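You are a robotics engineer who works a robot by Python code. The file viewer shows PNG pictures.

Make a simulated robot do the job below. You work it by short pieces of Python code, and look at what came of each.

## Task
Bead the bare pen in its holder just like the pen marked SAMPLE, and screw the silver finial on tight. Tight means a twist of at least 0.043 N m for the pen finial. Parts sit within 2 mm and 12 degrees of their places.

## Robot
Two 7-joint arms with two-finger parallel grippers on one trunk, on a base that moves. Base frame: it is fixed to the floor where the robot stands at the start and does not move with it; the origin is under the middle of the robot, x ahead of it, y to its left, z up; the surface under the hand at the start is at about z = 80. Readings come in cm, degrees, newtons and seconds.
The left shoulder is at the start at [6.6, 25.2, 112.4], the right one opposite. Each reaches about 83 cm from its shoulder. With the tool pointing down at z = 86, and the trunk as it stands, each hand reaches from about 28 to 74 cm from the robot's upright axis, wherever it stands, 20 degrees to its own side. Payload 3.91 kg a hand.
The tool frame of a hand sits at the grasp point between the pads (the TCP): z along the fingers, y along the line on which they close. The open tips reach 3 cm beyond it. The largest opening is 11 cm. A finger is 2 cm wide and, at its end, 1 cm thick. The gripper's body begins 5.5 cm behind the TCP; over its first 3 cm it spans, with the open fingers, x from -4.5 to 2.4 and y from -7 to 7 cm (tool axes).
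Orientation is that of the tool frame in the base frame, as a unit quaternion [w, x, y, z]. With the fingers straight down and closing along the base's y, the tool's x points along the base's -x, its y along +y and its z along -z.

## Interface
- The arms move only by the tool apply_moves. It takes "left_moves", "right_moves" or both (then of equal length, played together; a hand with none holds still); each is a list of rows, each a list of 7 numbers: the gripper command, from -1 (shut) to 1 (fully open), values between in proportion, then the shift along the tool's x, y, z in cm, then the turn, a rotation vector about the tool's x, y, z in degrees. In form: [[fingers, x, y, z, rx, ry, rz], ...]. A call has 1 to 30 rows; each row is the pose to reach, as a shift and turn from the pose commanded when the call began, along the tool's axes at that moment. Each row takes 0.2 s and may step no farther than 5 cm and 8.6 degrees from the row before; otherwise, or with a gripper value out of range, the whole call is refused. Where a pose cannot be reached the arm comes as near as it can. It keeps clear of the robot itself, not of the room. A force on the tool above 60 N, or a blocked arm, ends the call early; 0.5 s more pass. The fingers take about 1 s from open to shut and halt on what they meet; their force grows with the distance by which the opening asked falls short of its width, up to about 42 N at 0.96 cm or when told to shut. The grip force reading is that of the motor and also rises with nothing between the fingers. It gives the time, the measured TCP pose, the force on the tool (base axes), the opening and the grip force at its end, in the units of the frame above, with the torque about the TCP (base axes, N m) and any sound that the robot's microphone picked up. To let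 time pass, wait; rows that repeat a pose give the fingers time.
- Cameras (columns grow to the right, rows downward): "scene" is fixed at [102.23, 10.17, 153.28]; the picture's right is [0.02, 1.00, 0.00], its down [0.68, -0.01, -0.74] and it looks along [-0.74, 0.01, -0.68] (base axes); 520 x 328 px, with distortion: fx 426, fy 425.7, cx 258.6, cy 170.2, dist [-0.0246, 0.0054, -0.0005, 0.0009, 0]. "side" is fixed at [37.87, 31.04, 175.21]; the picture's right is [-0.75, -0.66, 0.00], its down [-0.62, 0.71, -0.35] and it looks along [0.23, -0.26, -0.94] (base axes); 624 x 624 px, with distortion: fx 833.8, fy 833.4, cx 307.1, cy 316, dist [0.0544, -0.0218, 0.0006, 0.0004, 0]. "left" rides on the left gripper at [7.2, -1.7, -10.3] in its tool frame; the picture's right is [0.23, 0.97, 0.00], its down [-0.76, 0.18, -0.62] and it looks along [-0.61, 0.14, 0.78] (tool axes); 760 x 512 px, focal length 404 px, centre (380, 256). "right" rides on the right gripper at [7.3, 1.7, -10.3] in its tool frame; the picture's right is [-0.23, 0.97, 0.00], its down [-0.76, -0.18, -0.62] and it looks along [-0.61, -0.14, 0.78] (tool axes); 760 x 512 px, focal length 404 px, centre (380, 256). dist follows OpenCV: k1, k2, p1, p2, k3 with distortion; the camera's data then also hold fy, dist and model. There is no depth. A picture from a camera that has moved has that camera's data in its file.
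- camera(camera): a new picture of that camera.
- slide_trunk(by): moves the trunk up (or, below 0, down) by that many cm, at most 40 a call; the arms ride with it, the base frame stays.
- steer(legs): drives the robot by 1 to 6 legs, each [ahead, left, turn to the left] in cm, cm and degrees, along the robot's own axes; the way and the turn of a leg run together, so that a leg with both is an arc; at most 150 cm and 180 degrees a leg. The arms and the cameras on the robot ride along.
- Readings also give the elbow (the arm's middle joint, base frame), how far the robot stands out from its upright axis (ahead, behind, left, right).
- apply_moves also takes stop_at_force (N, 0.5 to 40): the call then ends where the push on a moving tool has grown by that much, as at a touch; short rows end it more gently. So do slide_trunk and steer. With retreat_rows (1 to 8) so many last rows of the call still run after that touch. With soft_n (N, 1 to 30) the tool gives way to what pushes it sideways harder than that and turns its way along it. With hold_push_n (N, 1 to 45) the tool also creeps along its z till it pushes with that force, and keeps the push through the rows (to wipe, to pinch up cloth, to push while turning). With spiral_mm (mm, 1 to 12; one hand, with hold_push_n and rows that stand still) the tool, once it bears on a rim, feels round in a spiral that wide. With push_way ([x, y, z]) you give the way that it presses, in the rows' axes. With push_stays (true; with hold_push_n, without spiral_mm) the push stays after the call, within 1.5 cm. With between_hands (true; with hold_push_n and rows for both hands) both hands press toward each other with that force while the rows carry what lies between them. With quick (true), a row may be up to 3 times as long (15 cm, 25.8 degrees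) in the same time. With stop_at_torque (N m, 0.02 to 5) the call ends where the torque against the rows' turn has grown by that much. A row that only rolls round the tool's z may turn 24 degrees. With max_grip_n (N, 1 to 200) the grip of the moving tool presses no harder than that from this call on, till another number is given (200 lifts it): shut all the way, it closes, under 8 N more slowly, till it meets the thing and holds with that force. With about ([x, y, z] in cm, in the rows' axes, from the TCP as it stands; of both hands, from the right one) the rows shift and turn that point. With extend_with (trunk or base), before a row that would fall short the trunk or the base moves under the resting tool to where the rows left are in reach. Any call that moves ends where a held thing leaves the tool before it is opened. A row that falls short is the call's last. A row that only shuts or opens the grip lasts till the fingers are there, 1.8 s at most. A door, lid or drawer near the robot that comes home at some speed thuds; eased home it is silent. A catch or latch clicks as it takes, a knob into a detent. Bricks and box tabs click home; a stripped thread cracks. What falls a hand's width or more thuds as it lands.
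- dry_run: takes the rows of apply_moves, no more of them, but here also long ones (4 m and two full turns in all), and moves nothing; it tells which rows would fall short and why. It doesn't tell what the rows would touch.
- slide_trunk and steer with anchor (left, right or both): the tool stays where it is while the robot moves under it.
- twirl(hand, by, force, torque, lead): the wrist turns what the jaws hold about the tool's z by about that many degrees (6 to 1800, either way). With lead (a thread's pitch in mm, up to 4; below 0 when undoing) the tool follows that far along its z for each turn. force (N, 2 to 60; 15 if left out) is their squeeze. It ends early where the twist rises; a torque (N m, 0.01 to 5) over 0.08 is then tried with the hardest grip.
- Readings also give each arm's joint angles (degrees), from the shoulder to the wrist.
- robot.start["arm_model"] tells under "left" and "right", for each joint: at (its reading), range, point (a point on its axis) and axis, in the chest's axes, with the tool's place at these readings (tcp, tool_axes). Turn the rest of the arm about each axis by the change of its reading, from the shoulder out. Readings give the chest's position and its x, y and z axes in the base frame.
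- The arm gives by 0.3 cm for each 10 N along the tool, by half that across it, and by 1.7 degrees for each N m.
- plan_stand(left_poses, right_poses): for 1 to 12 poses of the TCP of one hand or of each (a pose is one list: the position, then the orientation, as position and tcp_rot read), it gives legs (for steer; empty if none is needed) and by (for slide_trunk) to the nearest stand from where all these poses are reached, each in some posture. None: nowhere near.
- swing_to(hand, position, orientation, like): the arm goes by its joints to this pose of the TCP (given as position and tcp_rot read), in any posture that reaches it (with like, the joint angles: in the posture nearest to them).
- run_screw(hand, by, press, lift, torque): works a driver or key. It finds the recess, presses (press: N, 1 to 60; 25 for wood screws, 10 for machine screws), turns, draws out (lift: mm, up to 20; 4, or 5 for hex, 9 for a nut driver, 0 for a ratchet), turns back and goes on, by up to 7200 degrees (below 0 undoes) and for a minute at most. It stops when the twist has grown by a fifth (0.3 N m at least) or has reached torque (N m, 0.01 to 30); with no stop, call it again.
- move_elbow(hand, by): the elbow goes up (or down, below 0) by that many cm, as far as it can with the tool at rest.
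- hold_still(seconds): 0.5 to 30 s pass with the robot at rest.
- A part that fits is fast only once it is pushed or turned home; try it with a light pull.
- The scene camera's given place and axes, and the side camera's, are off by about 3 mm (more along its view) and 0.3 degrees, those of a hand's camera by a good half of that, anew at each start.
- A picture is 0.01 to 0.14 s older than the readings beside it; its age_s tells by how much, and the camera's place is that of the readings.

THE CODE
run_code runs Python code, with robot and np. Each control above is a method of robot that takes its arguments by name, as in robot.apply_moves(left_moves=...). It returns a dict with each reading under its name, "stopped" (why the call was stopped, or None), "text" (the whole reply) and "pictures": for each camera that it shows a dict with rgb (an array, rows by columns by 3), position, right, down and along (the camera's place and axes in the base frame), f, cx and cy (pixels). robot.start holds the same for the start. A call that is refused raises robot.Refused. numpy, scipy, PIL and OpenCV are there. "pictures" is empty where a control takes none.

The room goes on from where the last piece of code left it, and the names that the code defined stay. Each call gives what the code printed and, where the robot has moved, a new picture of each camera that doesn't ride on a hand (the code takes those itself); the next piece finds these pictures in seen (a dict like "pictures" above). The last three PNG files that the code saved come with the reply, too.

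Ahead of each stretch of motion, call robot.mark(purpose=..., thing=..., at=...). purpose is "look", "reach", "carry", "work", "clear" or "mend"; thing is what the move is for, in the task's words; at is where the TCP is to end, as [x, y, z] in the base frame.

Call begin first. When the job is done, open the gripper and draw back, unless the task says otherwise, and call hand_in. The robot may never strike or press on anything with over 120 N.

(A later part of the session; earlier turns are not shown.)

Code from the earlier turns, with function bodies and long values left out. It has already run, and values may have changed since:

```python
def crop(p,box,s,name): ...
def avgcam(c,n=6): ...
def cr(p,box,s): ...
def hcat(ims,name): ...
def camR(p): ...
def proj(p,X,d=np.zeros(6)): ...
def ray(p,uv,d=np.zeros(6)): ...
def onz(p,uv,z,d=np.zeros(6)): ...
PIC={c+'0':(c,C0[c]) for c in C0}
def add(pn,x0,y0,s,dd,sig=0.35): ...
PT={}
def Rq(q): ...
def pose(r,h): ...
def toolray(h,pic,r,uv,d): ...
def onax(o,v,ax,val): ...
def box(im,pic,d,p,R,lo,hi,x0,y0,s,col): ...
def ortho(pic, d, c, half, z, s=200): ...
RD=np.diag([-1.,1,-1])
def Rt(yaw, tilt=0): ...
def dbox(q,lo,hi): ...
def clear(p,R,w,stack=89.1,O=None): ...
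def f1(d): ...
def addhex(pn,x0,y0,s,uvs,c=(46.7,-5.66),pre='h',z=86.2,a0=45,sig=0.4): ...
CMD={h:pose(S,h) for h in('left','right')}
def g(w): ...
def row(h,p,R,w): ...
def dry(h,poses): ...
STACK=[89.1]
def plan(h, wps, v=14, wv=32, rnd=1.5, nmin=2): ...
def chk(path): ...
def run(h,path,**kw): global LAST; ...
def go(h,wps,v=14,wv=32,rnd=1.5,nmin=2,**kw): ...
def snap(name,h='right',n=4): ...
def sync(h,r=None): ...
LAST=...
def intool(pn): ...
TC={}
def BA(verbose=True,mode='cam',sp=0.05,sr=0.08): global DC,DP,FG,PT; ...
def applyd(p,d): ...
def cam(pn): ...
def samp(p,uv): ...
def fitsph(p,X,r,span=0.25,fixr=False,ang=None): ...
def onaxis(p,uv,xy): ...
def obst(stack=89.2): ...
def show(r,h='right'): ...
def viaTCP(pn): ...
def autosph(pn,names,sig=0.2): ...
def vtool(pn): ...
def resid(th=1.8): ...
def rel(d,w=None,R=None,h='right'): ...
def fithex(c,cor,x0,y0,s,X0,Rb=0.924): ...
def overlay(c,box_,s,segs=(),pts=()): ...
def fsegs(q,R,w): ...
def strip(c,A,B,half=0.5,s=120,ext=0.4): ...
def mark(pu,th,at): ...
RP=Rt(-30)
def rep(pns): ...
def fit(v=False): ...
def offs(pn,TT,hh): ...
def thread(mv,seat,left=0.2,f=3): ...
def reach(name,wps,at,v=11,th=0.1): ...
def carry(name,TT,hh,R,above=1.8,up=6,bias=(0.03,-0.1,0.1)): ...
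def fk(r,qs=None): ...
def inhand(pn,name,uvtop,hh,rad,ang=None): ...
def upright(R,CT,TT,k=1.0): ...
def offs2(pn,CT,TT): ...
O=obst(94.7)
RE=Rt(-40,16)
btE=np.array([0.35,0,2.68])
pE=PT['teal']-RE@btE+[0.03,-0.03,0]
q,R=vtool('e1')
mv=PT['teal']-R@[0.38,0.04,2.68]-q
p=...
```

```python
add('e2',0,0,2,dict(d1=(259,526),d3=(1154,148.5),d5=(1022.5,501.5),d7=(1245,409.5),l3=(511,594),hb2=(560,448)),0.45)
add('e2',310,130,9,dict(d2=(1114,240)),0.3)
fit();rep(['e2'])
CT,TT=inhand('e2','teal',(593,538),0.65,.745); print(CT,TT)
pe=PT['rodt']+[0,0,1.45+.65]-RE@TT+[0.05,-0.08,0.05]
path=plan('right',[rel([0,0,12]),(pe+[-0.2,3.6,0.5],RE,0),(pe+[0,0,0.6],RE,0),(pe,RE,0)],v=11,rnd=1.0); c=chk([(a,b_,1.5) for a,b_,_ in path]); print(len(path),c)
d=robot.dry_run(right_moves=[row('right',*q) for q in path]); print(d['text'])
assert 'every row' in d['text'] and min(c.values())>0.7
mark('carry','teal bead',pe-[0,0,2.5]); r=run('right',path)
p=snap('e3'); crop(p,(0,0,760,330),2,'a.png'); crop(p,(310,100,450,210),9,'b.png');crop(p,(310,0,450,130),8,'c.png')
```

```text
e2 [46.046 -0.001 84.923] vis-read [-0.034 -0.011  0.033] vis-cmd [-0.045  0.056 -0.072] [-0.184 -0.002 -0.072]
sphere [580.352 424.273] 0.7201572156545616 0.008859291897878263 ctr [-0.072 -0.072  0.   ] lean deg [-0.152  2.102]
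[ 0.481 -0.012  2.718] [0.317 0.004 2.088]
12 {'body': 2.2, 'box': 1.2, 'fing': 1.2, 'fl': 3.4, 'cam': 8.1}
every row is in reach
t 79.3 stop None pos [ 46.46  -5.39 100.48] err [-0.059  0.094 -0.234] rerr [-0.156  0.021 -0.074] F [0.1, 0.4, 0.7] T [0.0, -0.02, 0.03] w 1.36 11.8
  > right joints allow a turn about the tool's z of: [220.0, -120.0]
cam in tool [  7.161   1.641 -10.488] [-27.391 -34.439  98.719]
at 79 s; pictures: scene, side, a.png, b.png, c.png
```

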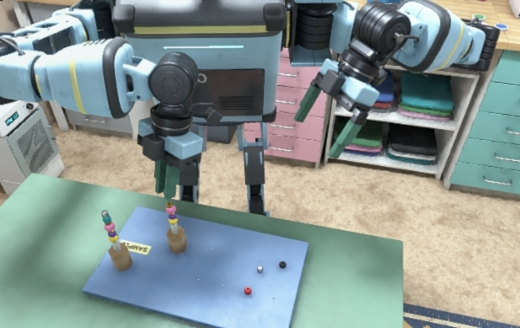

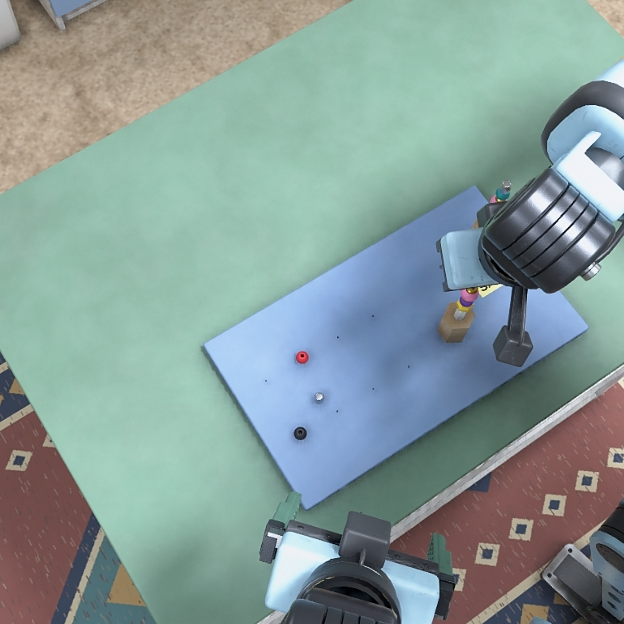

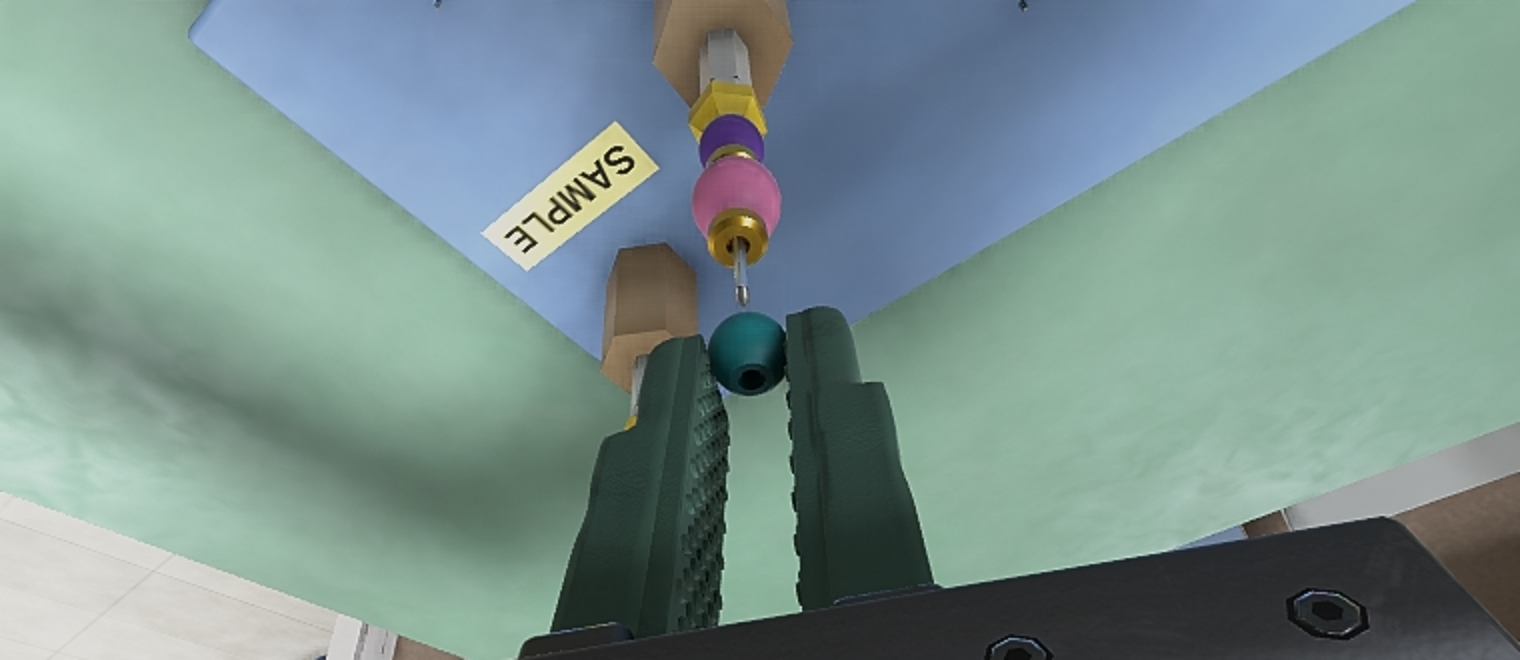

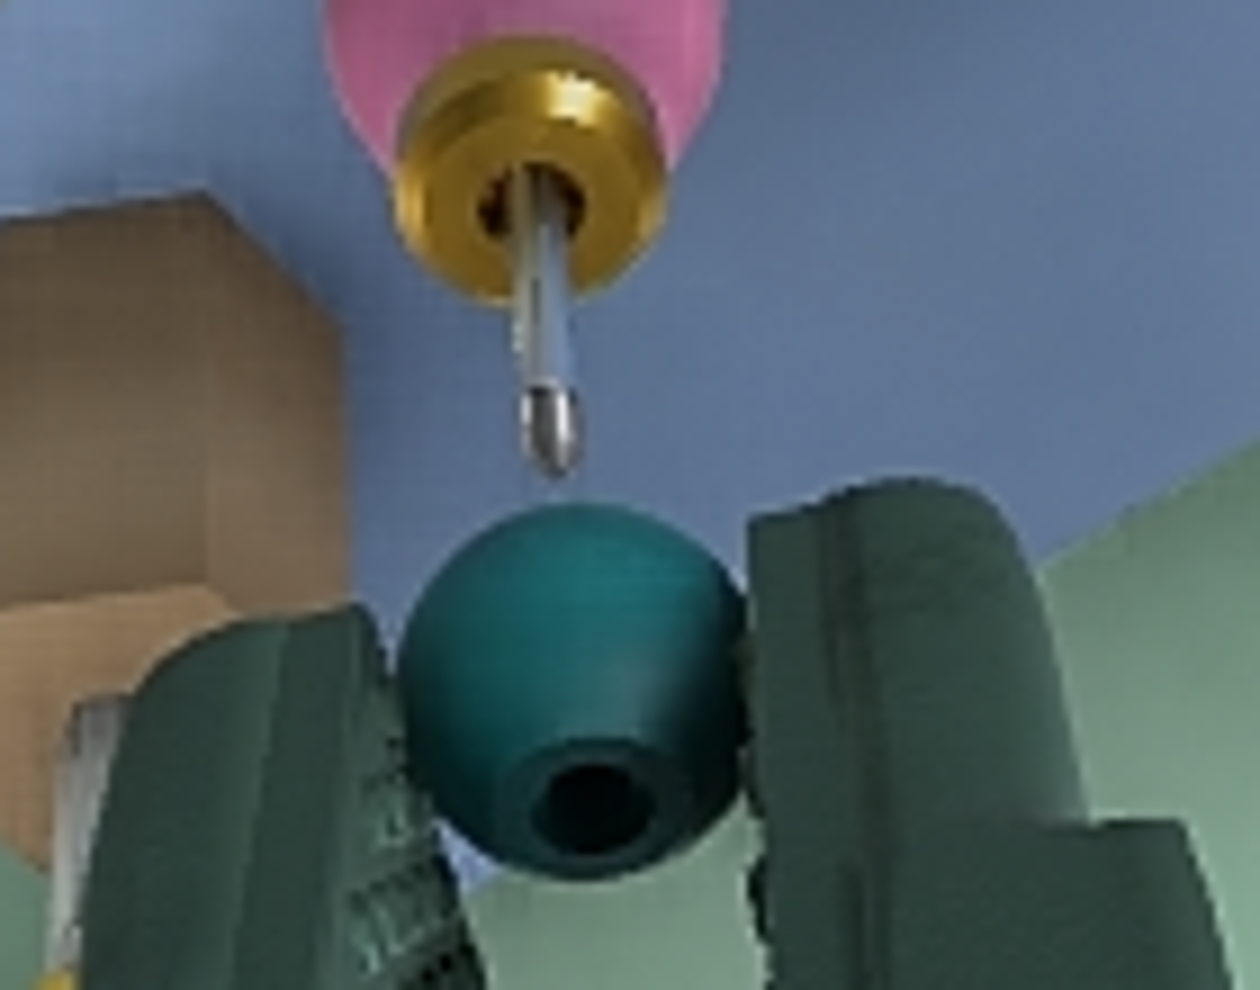

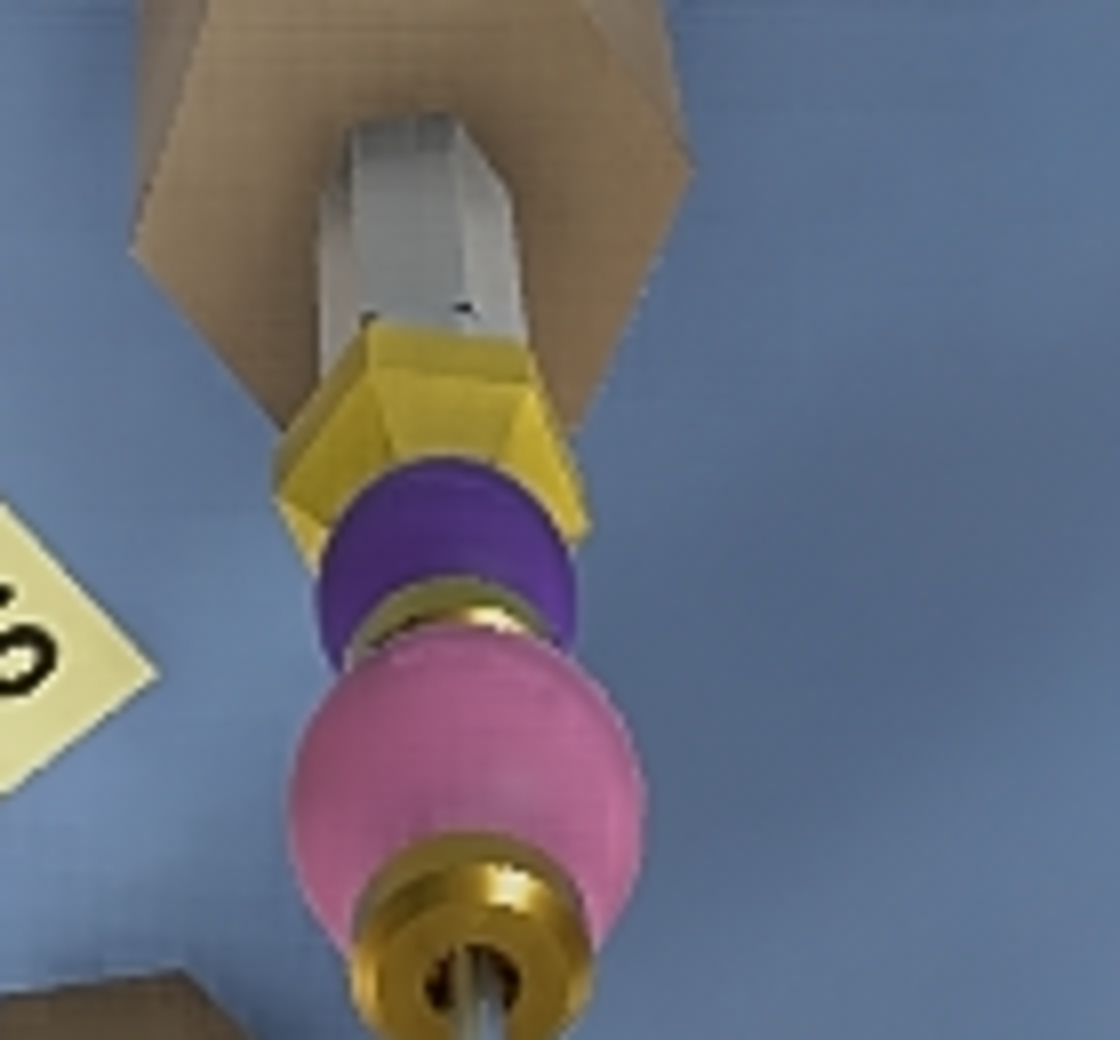

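```python
add('e3',310,0,8,dict(h0=(695,167),h3=(130,250),l4=(162,673)),0.25)
add('e3',310,100,9,dict(sbb=(204,190),sbe=(343,323),sb=(205,584)),0.35)
add('e3',0,0,2,dict(d5=(1023,5),l2=(480,234.5),l1=(526.5,271),l3=(616.5,121),sba=(619,249.5)),0.45)
fit();resid();rep(['e3'])
CT,TT=inhand('e2','teal',(593,538),0.65,.745)
q,R=vtool('e3'); Y,uv,rr,e=fitsph(cam('e3'),q+R@CT,.745,.12); print((uv-[310,130])*9,rr,e); CT=R.T@(Y-q)
tip=onz(cam('e3'),np.array([310+554/9,100+470/9]),PT['rodt'][2]); print('tip shift',tip-PT['rodt'])
mv=offs2('e3',CT,TT)+tip-PT['rodt']; print(mv)
if np.hypot(*mv[:2])<0.25 and np.hypot(*(tip-PT['rodt'])[:2])<0.15:
    r=thread(mv,PT['rodb'][2]+5.4,left=0.12)
    p=snap('e4'); a=cr(p,(290,60,460,270),5); p=snap('l11','left'); hcat([a,cr(p,(250,150,350,280),8)],'a.png')
```

```text
y1 h4 [485.571  95.286] [0.017 0.668]
y1 rodt [545.286 139.429] [0.606 0.251]
y2 sa [256.2  97. ] [0.567 0.081]
s3 h0 [410.375  90.25 ] [0.028 0.523]
k1 sb [138.   282.75] [ 1.183 -0.265]
e3 [ 46.508  -5.353 100.541] vis-read [0.048 0.037 0.061] vis-cmd [-0.011  0.131 -0.173] [-0.037 -0.022 -0.07 ]
sphere [580.367 424.36 ] 0.7203937087879664 0.009334755314796217 ctr [-0.072 -0.073  0.   ] lean deg [-0.171  2.131]
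[581.928 424.375] 0.7363725618747431 0.003523788541696382
tip shift [0.006 0.019 0.   ]
rodt [46.678 -5.575 96.468] rodb [46.692 -5.573 89.308] move bot [-0.054 -0.013 -0.681] top [-0.04  -0.051 -1.98 ]
[-0.048  0.006 -0.681]
t 81.7 stop None pos [46.35 -5.42 98.33] err [-0.124  0.057 -0.063] rerr [-0.156  0.021 -0.074] F [0.7, -0.1, -0.3] T [-0.03, 0.04, 0.01] w 1.36 12.4
  > right joints allow a turn about the tool's z of: [220.0, -120.0]
cam in tool [  7.231   1.736 -10.342] [-27.358 -34.496  98.64 ]
cam in tool [  7.183  -1.678 -10.203] [-32.612 -25.787  73.807]
at 82 s; pictures: scene, side, a.png
```

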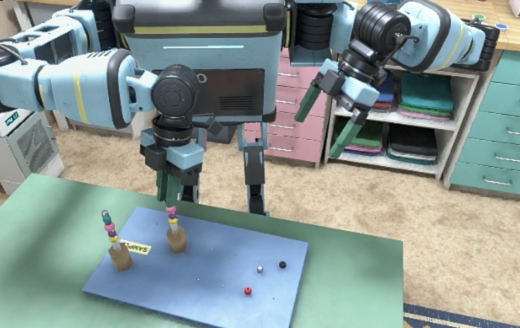

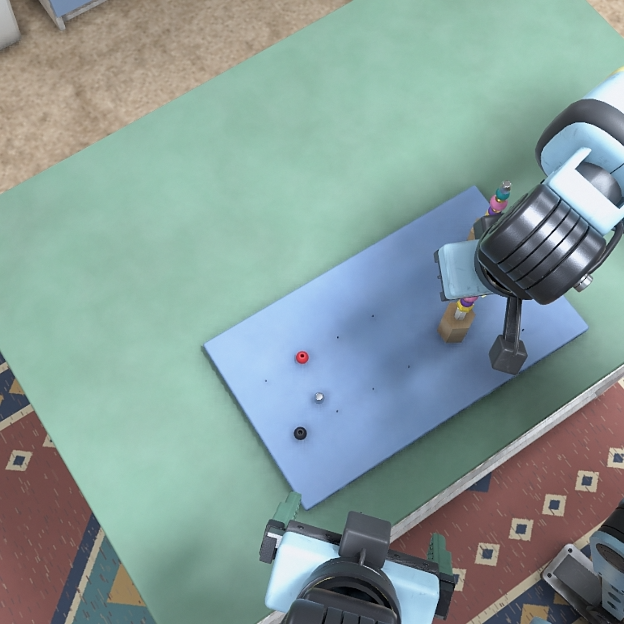

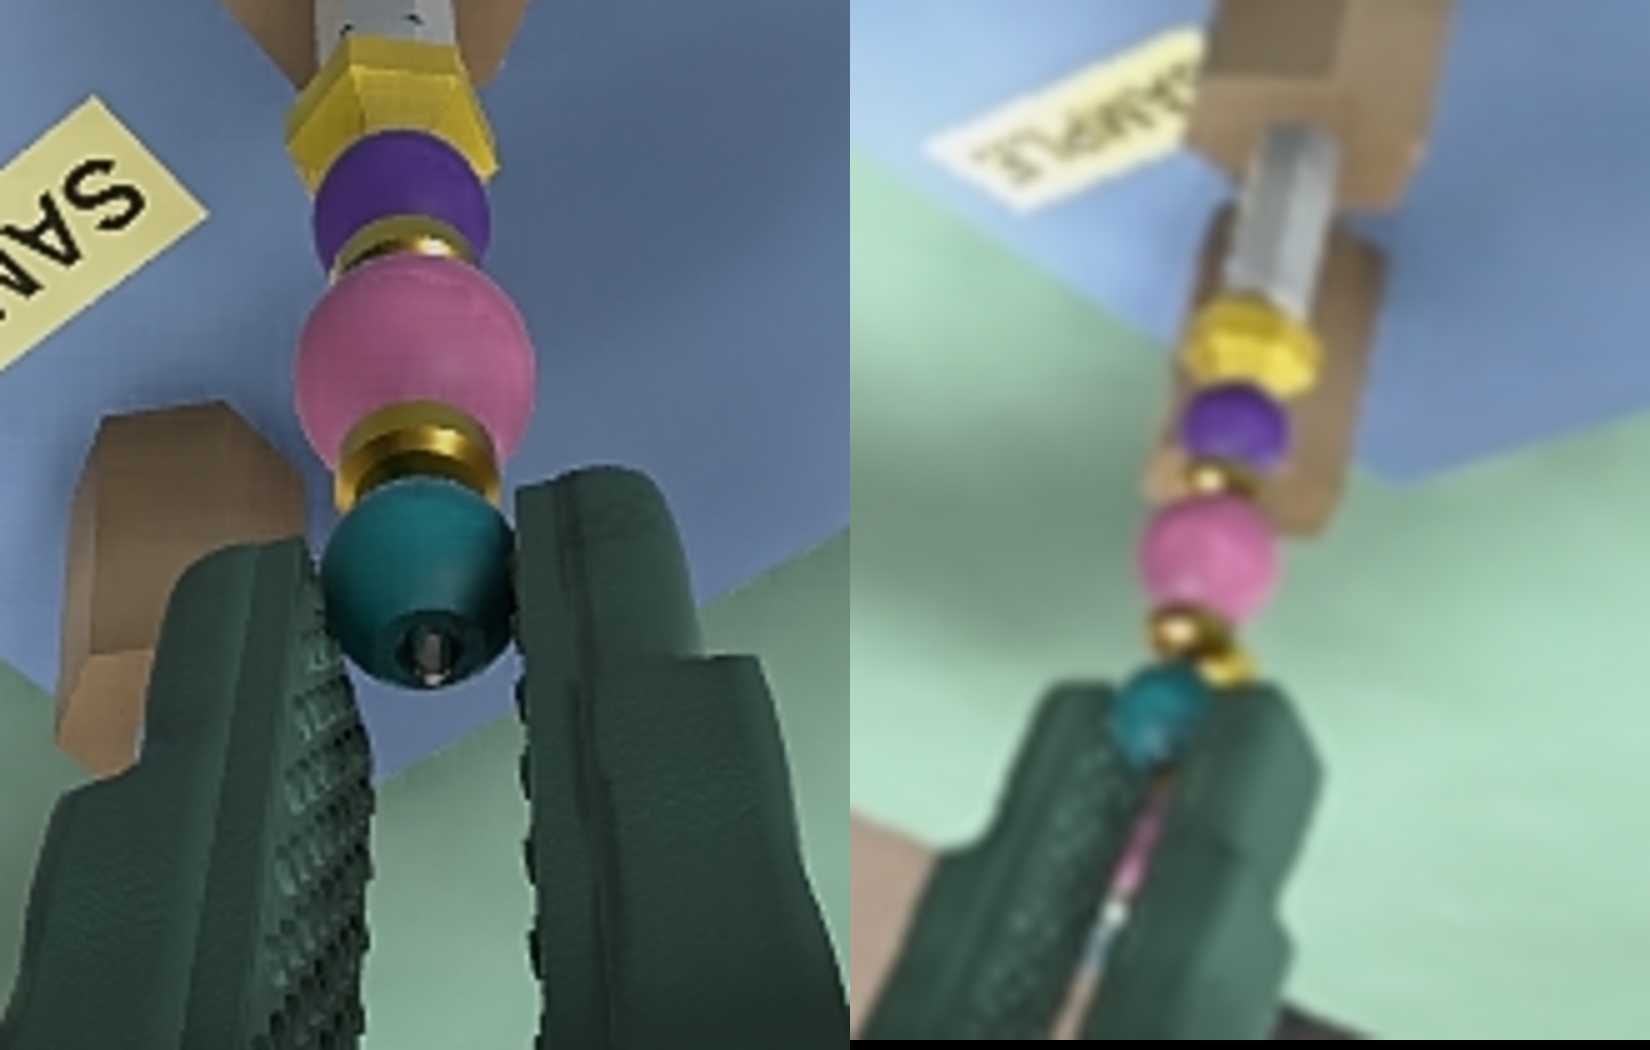

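```python
mark('clear','teal bead',CMD['right'][0]+[0,0,2.5])
r=run('right',[rel([0,0,0],2.5)])
p=snap('e5'); a=cr(p,(290,60,460,270),5)
STACK[0]=96.0
pF=np.array([*PT['fin'][:2],84.8])+[0.06,-0.08,0]
r=reach('silver finial',[rel([-0.3,0.3,2.4]),rel([1,4,2.4]),([pF[0]-0.5,pF[1]-1.2,92],RP,2.4),(pF+[0,0,4],RP,2.4),(pF+[0,0,1.8],RP,2.4)],pF,v=12)
p=snap('f1'); crop(p,(0,0,760,330),2,'a.png'); crop(p,(310,130,450,240),9,'b.png')
p=snap('l12','left'); hcat([a,cr(p,(250,160,350,295),8)],'c.png')
```

```text
t 82.3 stop None pos [46.35 -5.42 98.33] err [-0.124  0.057 -0.063] rerr [-0.156  0.021 -0.074] F [0.1, 0.1, 0.0] T [-0.01, 0.0, -0.03] w 2.46 0.1
  > right joints allow a turn about the tool's z of: [220.0, -120.0]
cam in tool [  7.231   1.736 -10.342] [-27.373 -34.485  98.639]
14 {'body': 7.2, 'box': 9.4, 'fing': 1.3, 'fl': 11.9, 'cam': 12.7}
every row is in reach
t 85.4 stop None pos [52.99 11.16 86.59] err [-0.093 -0.044 -0.01 ] rerr [ 0.14   0.081 -0.018] F [0.1, -0.9, 0.1] T [-0.01, -0.01, -0.04] w 2.46 0.1
  > right joints allow a turn about the tool's z of: [250.0, -90.0]
cam in tool [  7.349   1.696 -10.4  ] [-27.519 -34.496  98.603]
cam in tool [  7.188  -1.678 -10.194] [-32.608 -25.786  73.809]
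at 85 s; pictures: scene, side, a.png, b.png, c.png
```

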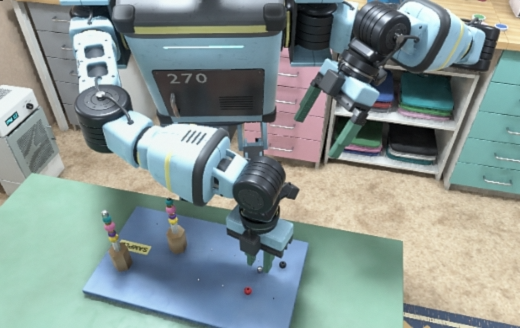

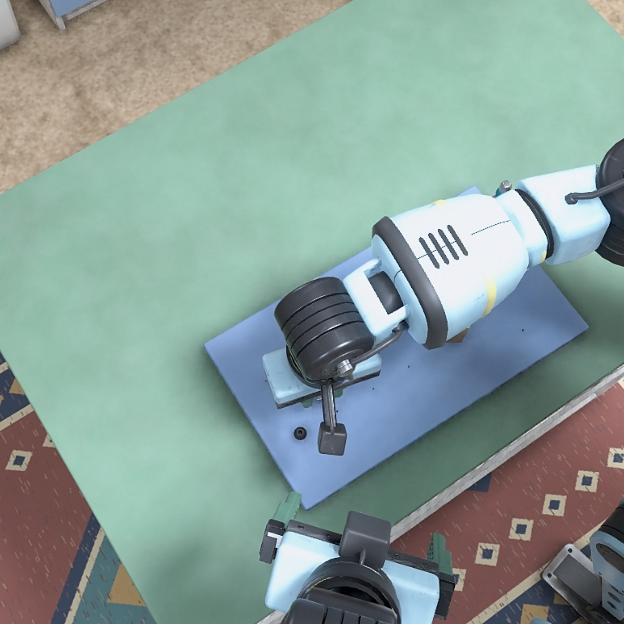

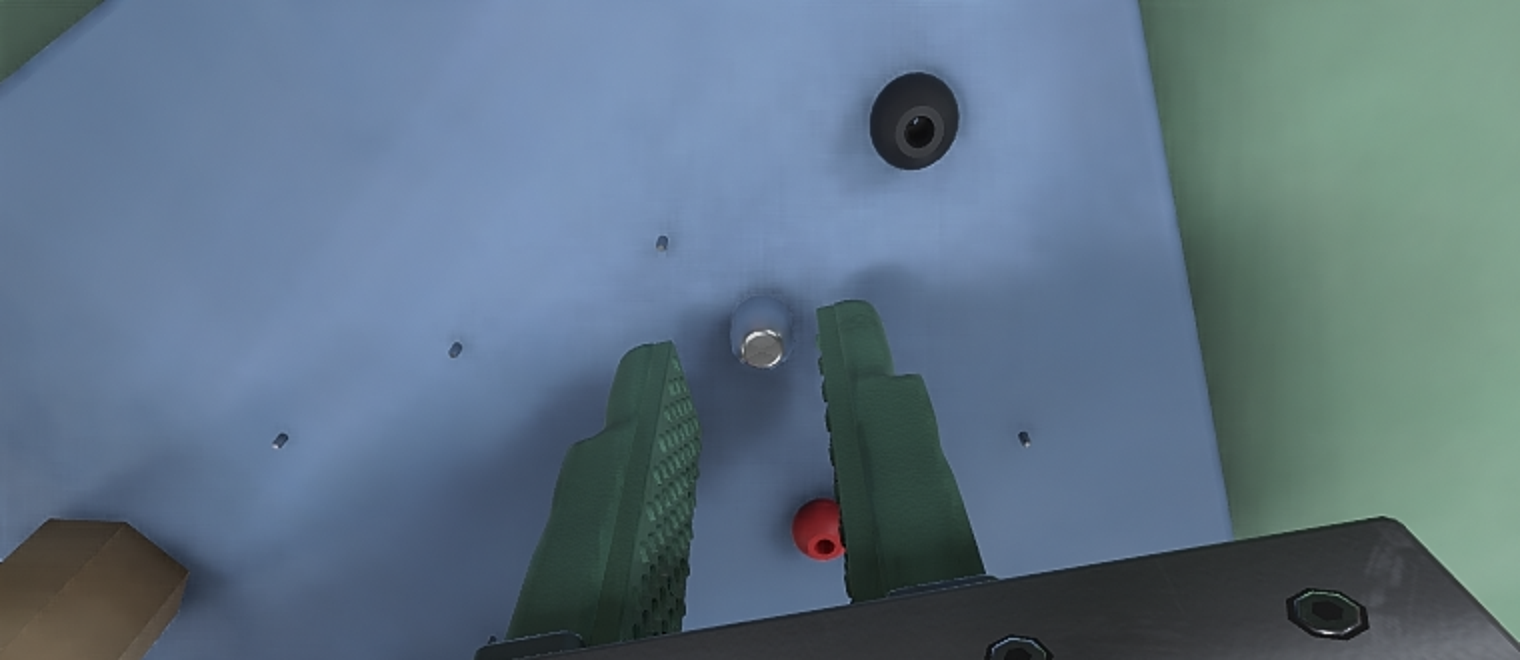

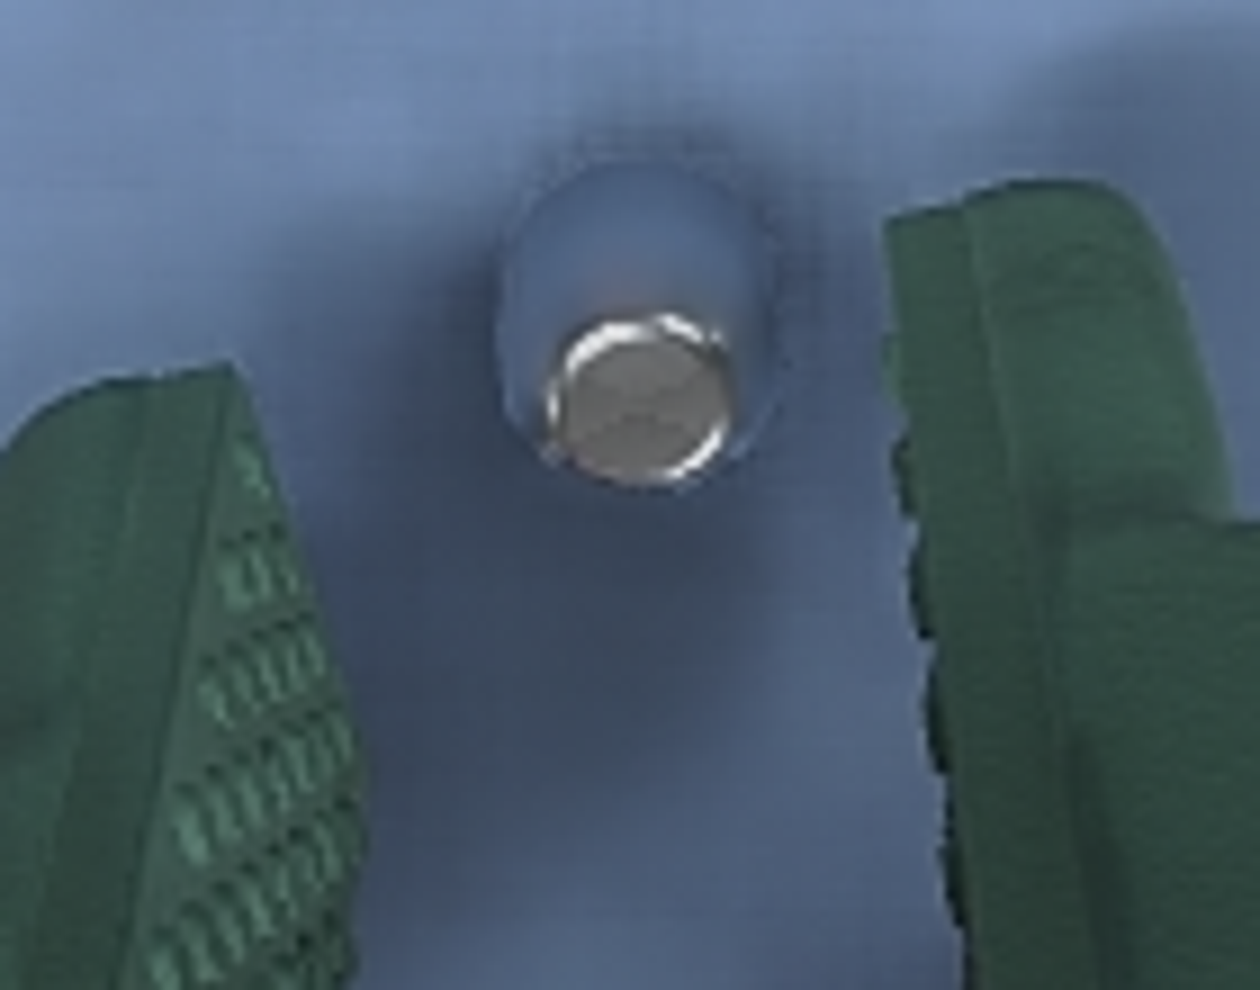

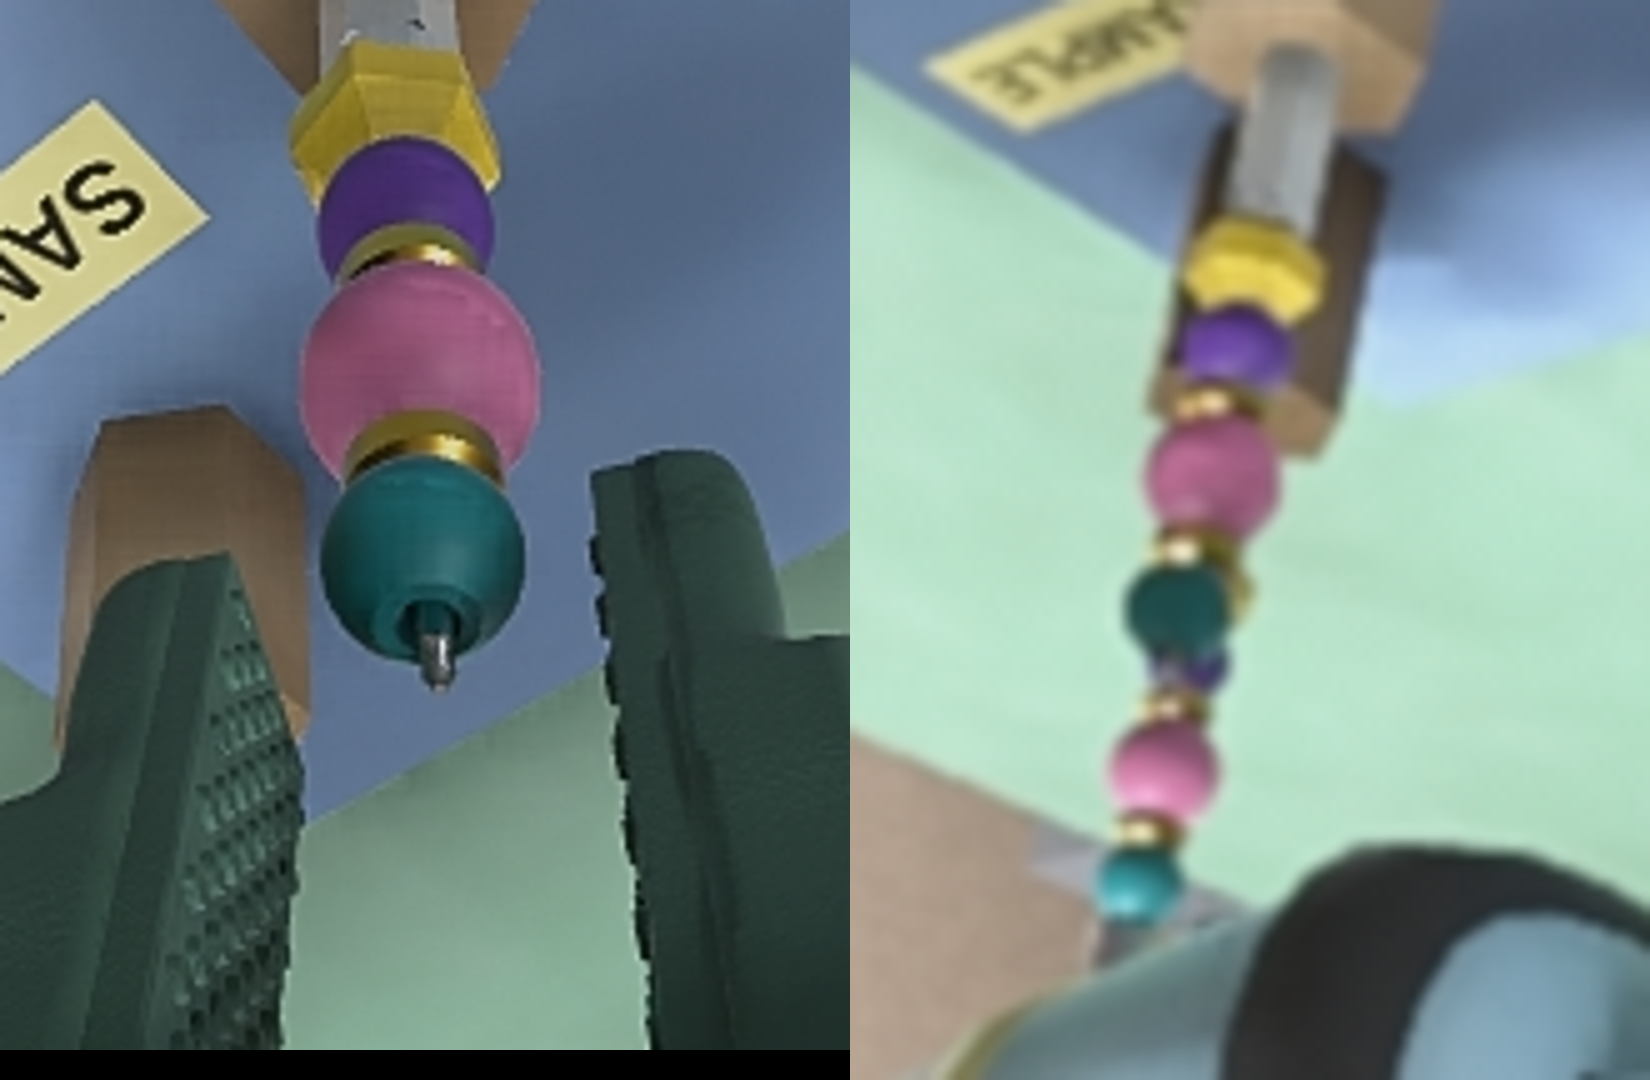

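```python
add('f1',0,0,2,dict(d2=(280,440.5),d3=(455.5,350),d4=(662,244),d6=(1024.5,439),hb0=(189,573),hb2=(50,518)),0.45)
fit();autosph('f1',['black']);fit();resid();rep(['f1'])
zm=PT['red'][2]-.65; print(PT['fin'],zm)
def circ(c,r,R=np.eye(3)): return [c+R@[r*np.cos(a),r*np.sin(a),0] for a in np.linspace(0,6.284,49)]
def finsegs(b,R=np.eye(3),H=1.2,h=0.8): return [(circ(b,.6,R),(255,0,0)),(circ(b+R@[0,0,h],.6,R),(255,255,0)),(circ(b+R@[0,0,H],.35,R),(0,255,0))]
fb=np.array([*PT['fin'][:2],zm]); ims=[]
for pn,hw in(('f1',24),('y5',16),('y3',16),('y1',16)):
    u,v=proj(cam(pn),PT['fin']).astype(int); ims.append(overlay(cam(pn),(u-hw,v-hw,u+hw,v+hw),216//hw,finsegs(fb)))
hcat(ims,'a.png')
sb_=PT['steal']+[0,0,.65]
overlay(cam('y5'),(20,130,110,220),10,finsegs(sb_)).save('b.png'); print(PT['steal'],PT['stop'])
```

```text
y1 h4 [485.571  95.286] [0.017 0.669]
y1 rodt [545.286 139.429] [0.616 0.252]
y2 sa [256.2  97. ] [0.565 0.079]
s3 h0 [410.375  90.25 ] [0.027 0.523]
k1 sb [138.   282.75] [ 1.185 -0.259]
f1 [52.97  11.192 86.655] vis-read [-0.02   0.032  0.065] vis-cmd [-0.114 -0.012  0.055] [0.064 0.096 0.056]
[53.024 11.281 82.198] 81.54377745309533
[ 50.888 -16.212  95.308] [ 50.918 -16.227  97.249]
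at 85 s; pictures: a.png, b.png
```

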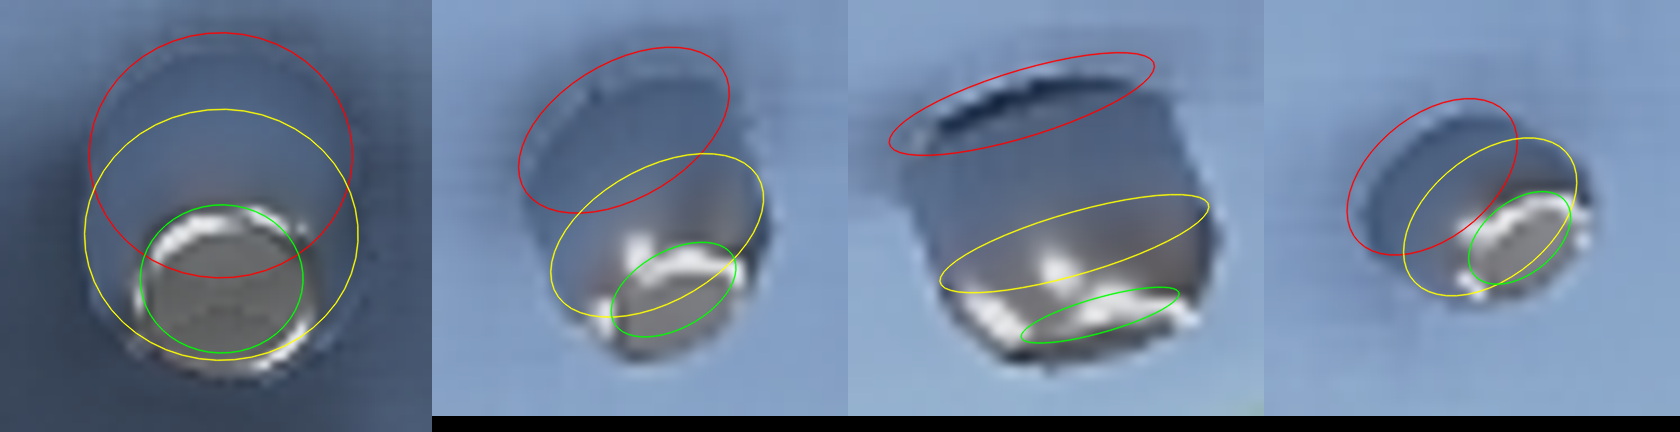

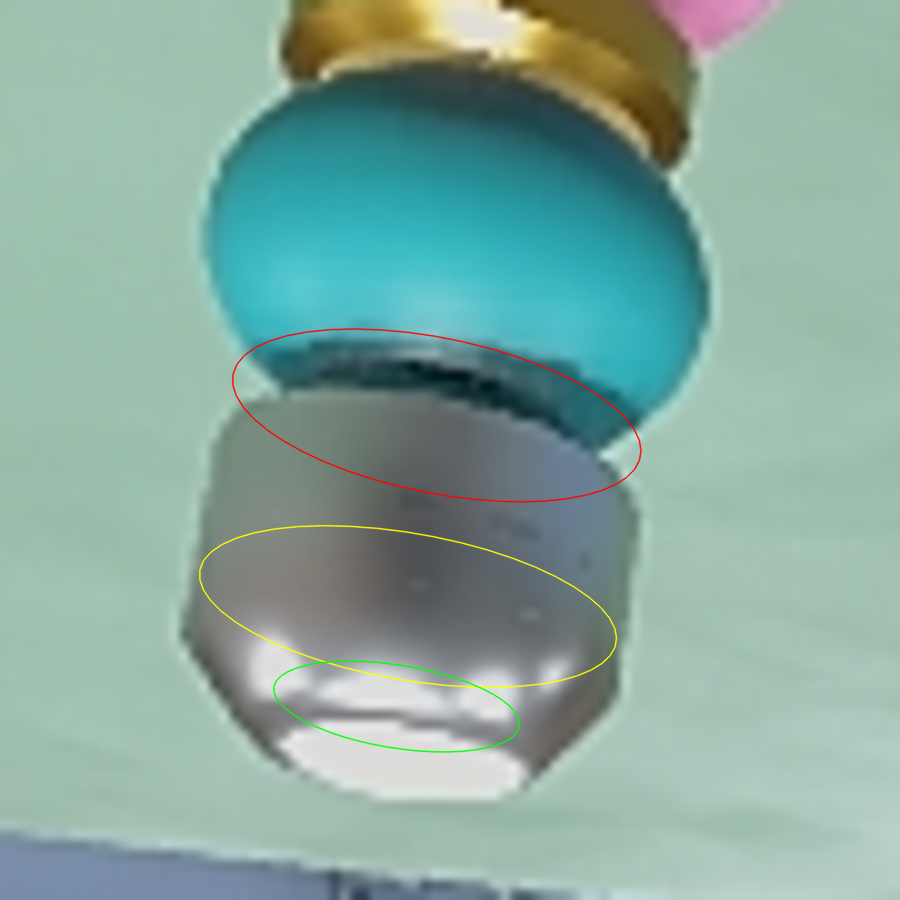

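```python
for pn,hw,uv in(('y5',16,(254,315)),('y3',16,(264,345)),('y1',16,(272,250))):
    u,v=proj(cam(pn),PT['fin']).astype(int); add(pn,u-hw,v-hw,216//hw,dict(ftop=uv),0.4)
add('f1',310,130,9,dict(ftop=(641,407)),0.2)
fit();resid();print(PT['ftop'],PT['fin'])
q,R=vtool('f1'); print(q,'move',PT['ftop']-R@[0,0,1.9]-q)
def finsegs(t,R=np.eye(3)): return [(circ(t-R@[0,0,1.18],.62,R),(255,0,0)),(circ(t-R@[0,0,.36],.62,R),(255,255,0)),(circ(t,.36,R),(0,255,0))]
ims=[]
for pn,hw in(('f1',24),('y5',16),('y3',16),('y1',16)):
    u,v=proj(cam(pn),PT['fin']).astype(int); ims.append(overlay(cam(pn),(u-hw,v-hw,u+hw,v+hw),216//hw,finsegs(PT['ftop'])))
hcat(ims,'a.png')
u,v=proj(cam('y4'),PT['fin']).astype(int); crop(PIC['y4'][1],(u-30,v-25,u+90,v+25),12,'b.png')
rep(['p1','p2','s1','s2','k1','k2','t1','t2','e1','e2','f1'])
```

```text
y1 h4 [485.571  95.286] [0.017 0.669]
y1 rodt [545.286 139.429] [0.611 0.255]
y2 sa [256.2  97. ] [0.561 0.078]
s3 h0 [410.375  90.25 ] [0.027 0.523]
k1 sb [138.   282.75] [ 1.185 -0.257]
[53.035 11.301 82.922] [53.024 11.281 82.199]
[52.97  11.192 86.652] move [ 0.069  0.106 -1.83 ]
p1 [55.458  4.901 86.213] vis-read [-0.032  0.071  0.073] vis-cmd [-0.147  0.045 -0.167] [0.154 0.143 0.18 ]
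p2 [55.509  4.866 84.664] vis-read [-0.041 -0.014 -0.076] vis-cmd [-0.146  0.119 -0.096] [0.152 0.057 0.184]
s1 [54.46  -4.339 86.105] vis-read [-0.    -0.069  0.055] vis-cmd [-0.122  0.028  0.005] [0.068 0.075 0.23 ]
s2 [54.482 -4.311 84.56 ] vis-read [ 0.022  0.099 -0.09 ] vis-cmd [-0.12   0.026  0.06 ] [ 0.05  -0.059  0.22 ]
k1 [56.625 -8.483 86.57 ] vis-read [0.115 0.007 0.06 ] vis-cmd [ 0.027  0.022 -0.13 ] [0.009 0.111 0.032]
k2 [56.383 -8.336 84.902] vis-read [ 0.003  0.024 -0.038] vis-cmd [-0.09   0.131 -0.087] [ 0.08  -0.076  0.17 ]
t1 [59.006  2.301 85.82 ] vis-read [-0.054  0.001  0.04 ] vis-cmd [-0.013  0.004 -0.28 ] [0.103 0.176 0.358]
t2 [58.845  2.439 84.742] vis-read [ 0.135  0.049 -0.018] vis-cmd [-0.098  0.089 -0.114] [0.269 0.032 0.294]
e1 [45.977  0.228 86.606] vis-read [-0.003 -0.032 -0.074] vis-cmd [-0.072  0.134 -0.144] [-0.112  0.03  -0.066]
e2 [46.046 -0.009 84.914] vis-read [-0.034 -0.019  0.024] vis-cmd [-0.046  0.048 -0.08 ] [-0.181 -0.007 -0.073]
f1 [52.97  11.192 86.652] vis-read [-0.02   0.032  0.062] vis-cmd [-0.113 -0.011  0.052] [0.057 0.097 0.054]
at 85 s; pictures: a.png, b.png
```

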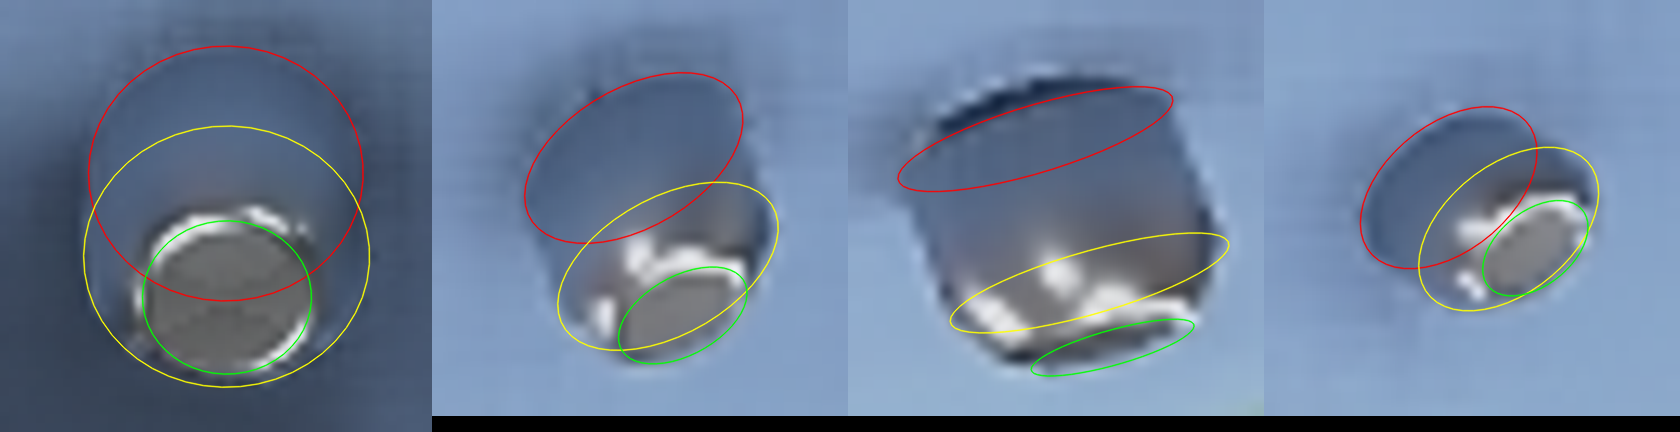

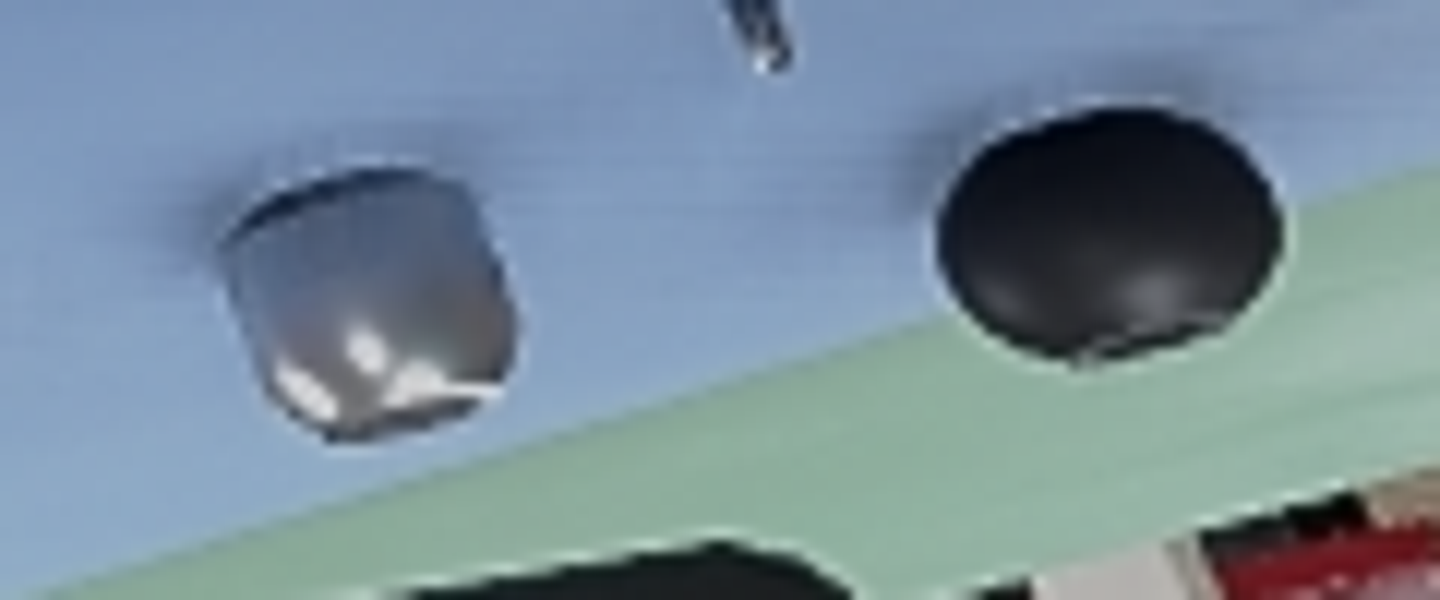

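```python
r=go('right',[rel([0.07,0.05,-1.83],2.0)],v=3,stop_at_force=4)
p=snap('f2'); crop(p,(0,0,760,330),2,'a.png')
tc=applyd(TC['right'],DC['right']); tc['rgb']=p['rgb']
overlay(tc,(310,130,450,240),9,finsegs(np.array([0,0,1.8]),RD)).save('b.png')
```

```text
t 87.0 stop None pos [52.99 11.32 84.72] err [-0.163  0.066 -0.05 ] rerr [ 0.111 -0.03  -0.018] F [0.2, -0.5, 0.2] T [0.02, -0.01, -0.01] w 2.18 0.2
  > right joints allow a turn about the tool's z of: [260.0, -80.0]
cam in tool [  7.168   1.702 -10.273] [-27.475 -34.625  98.542]
at 87 s; pictures: scene, side, a.png, b.png
```

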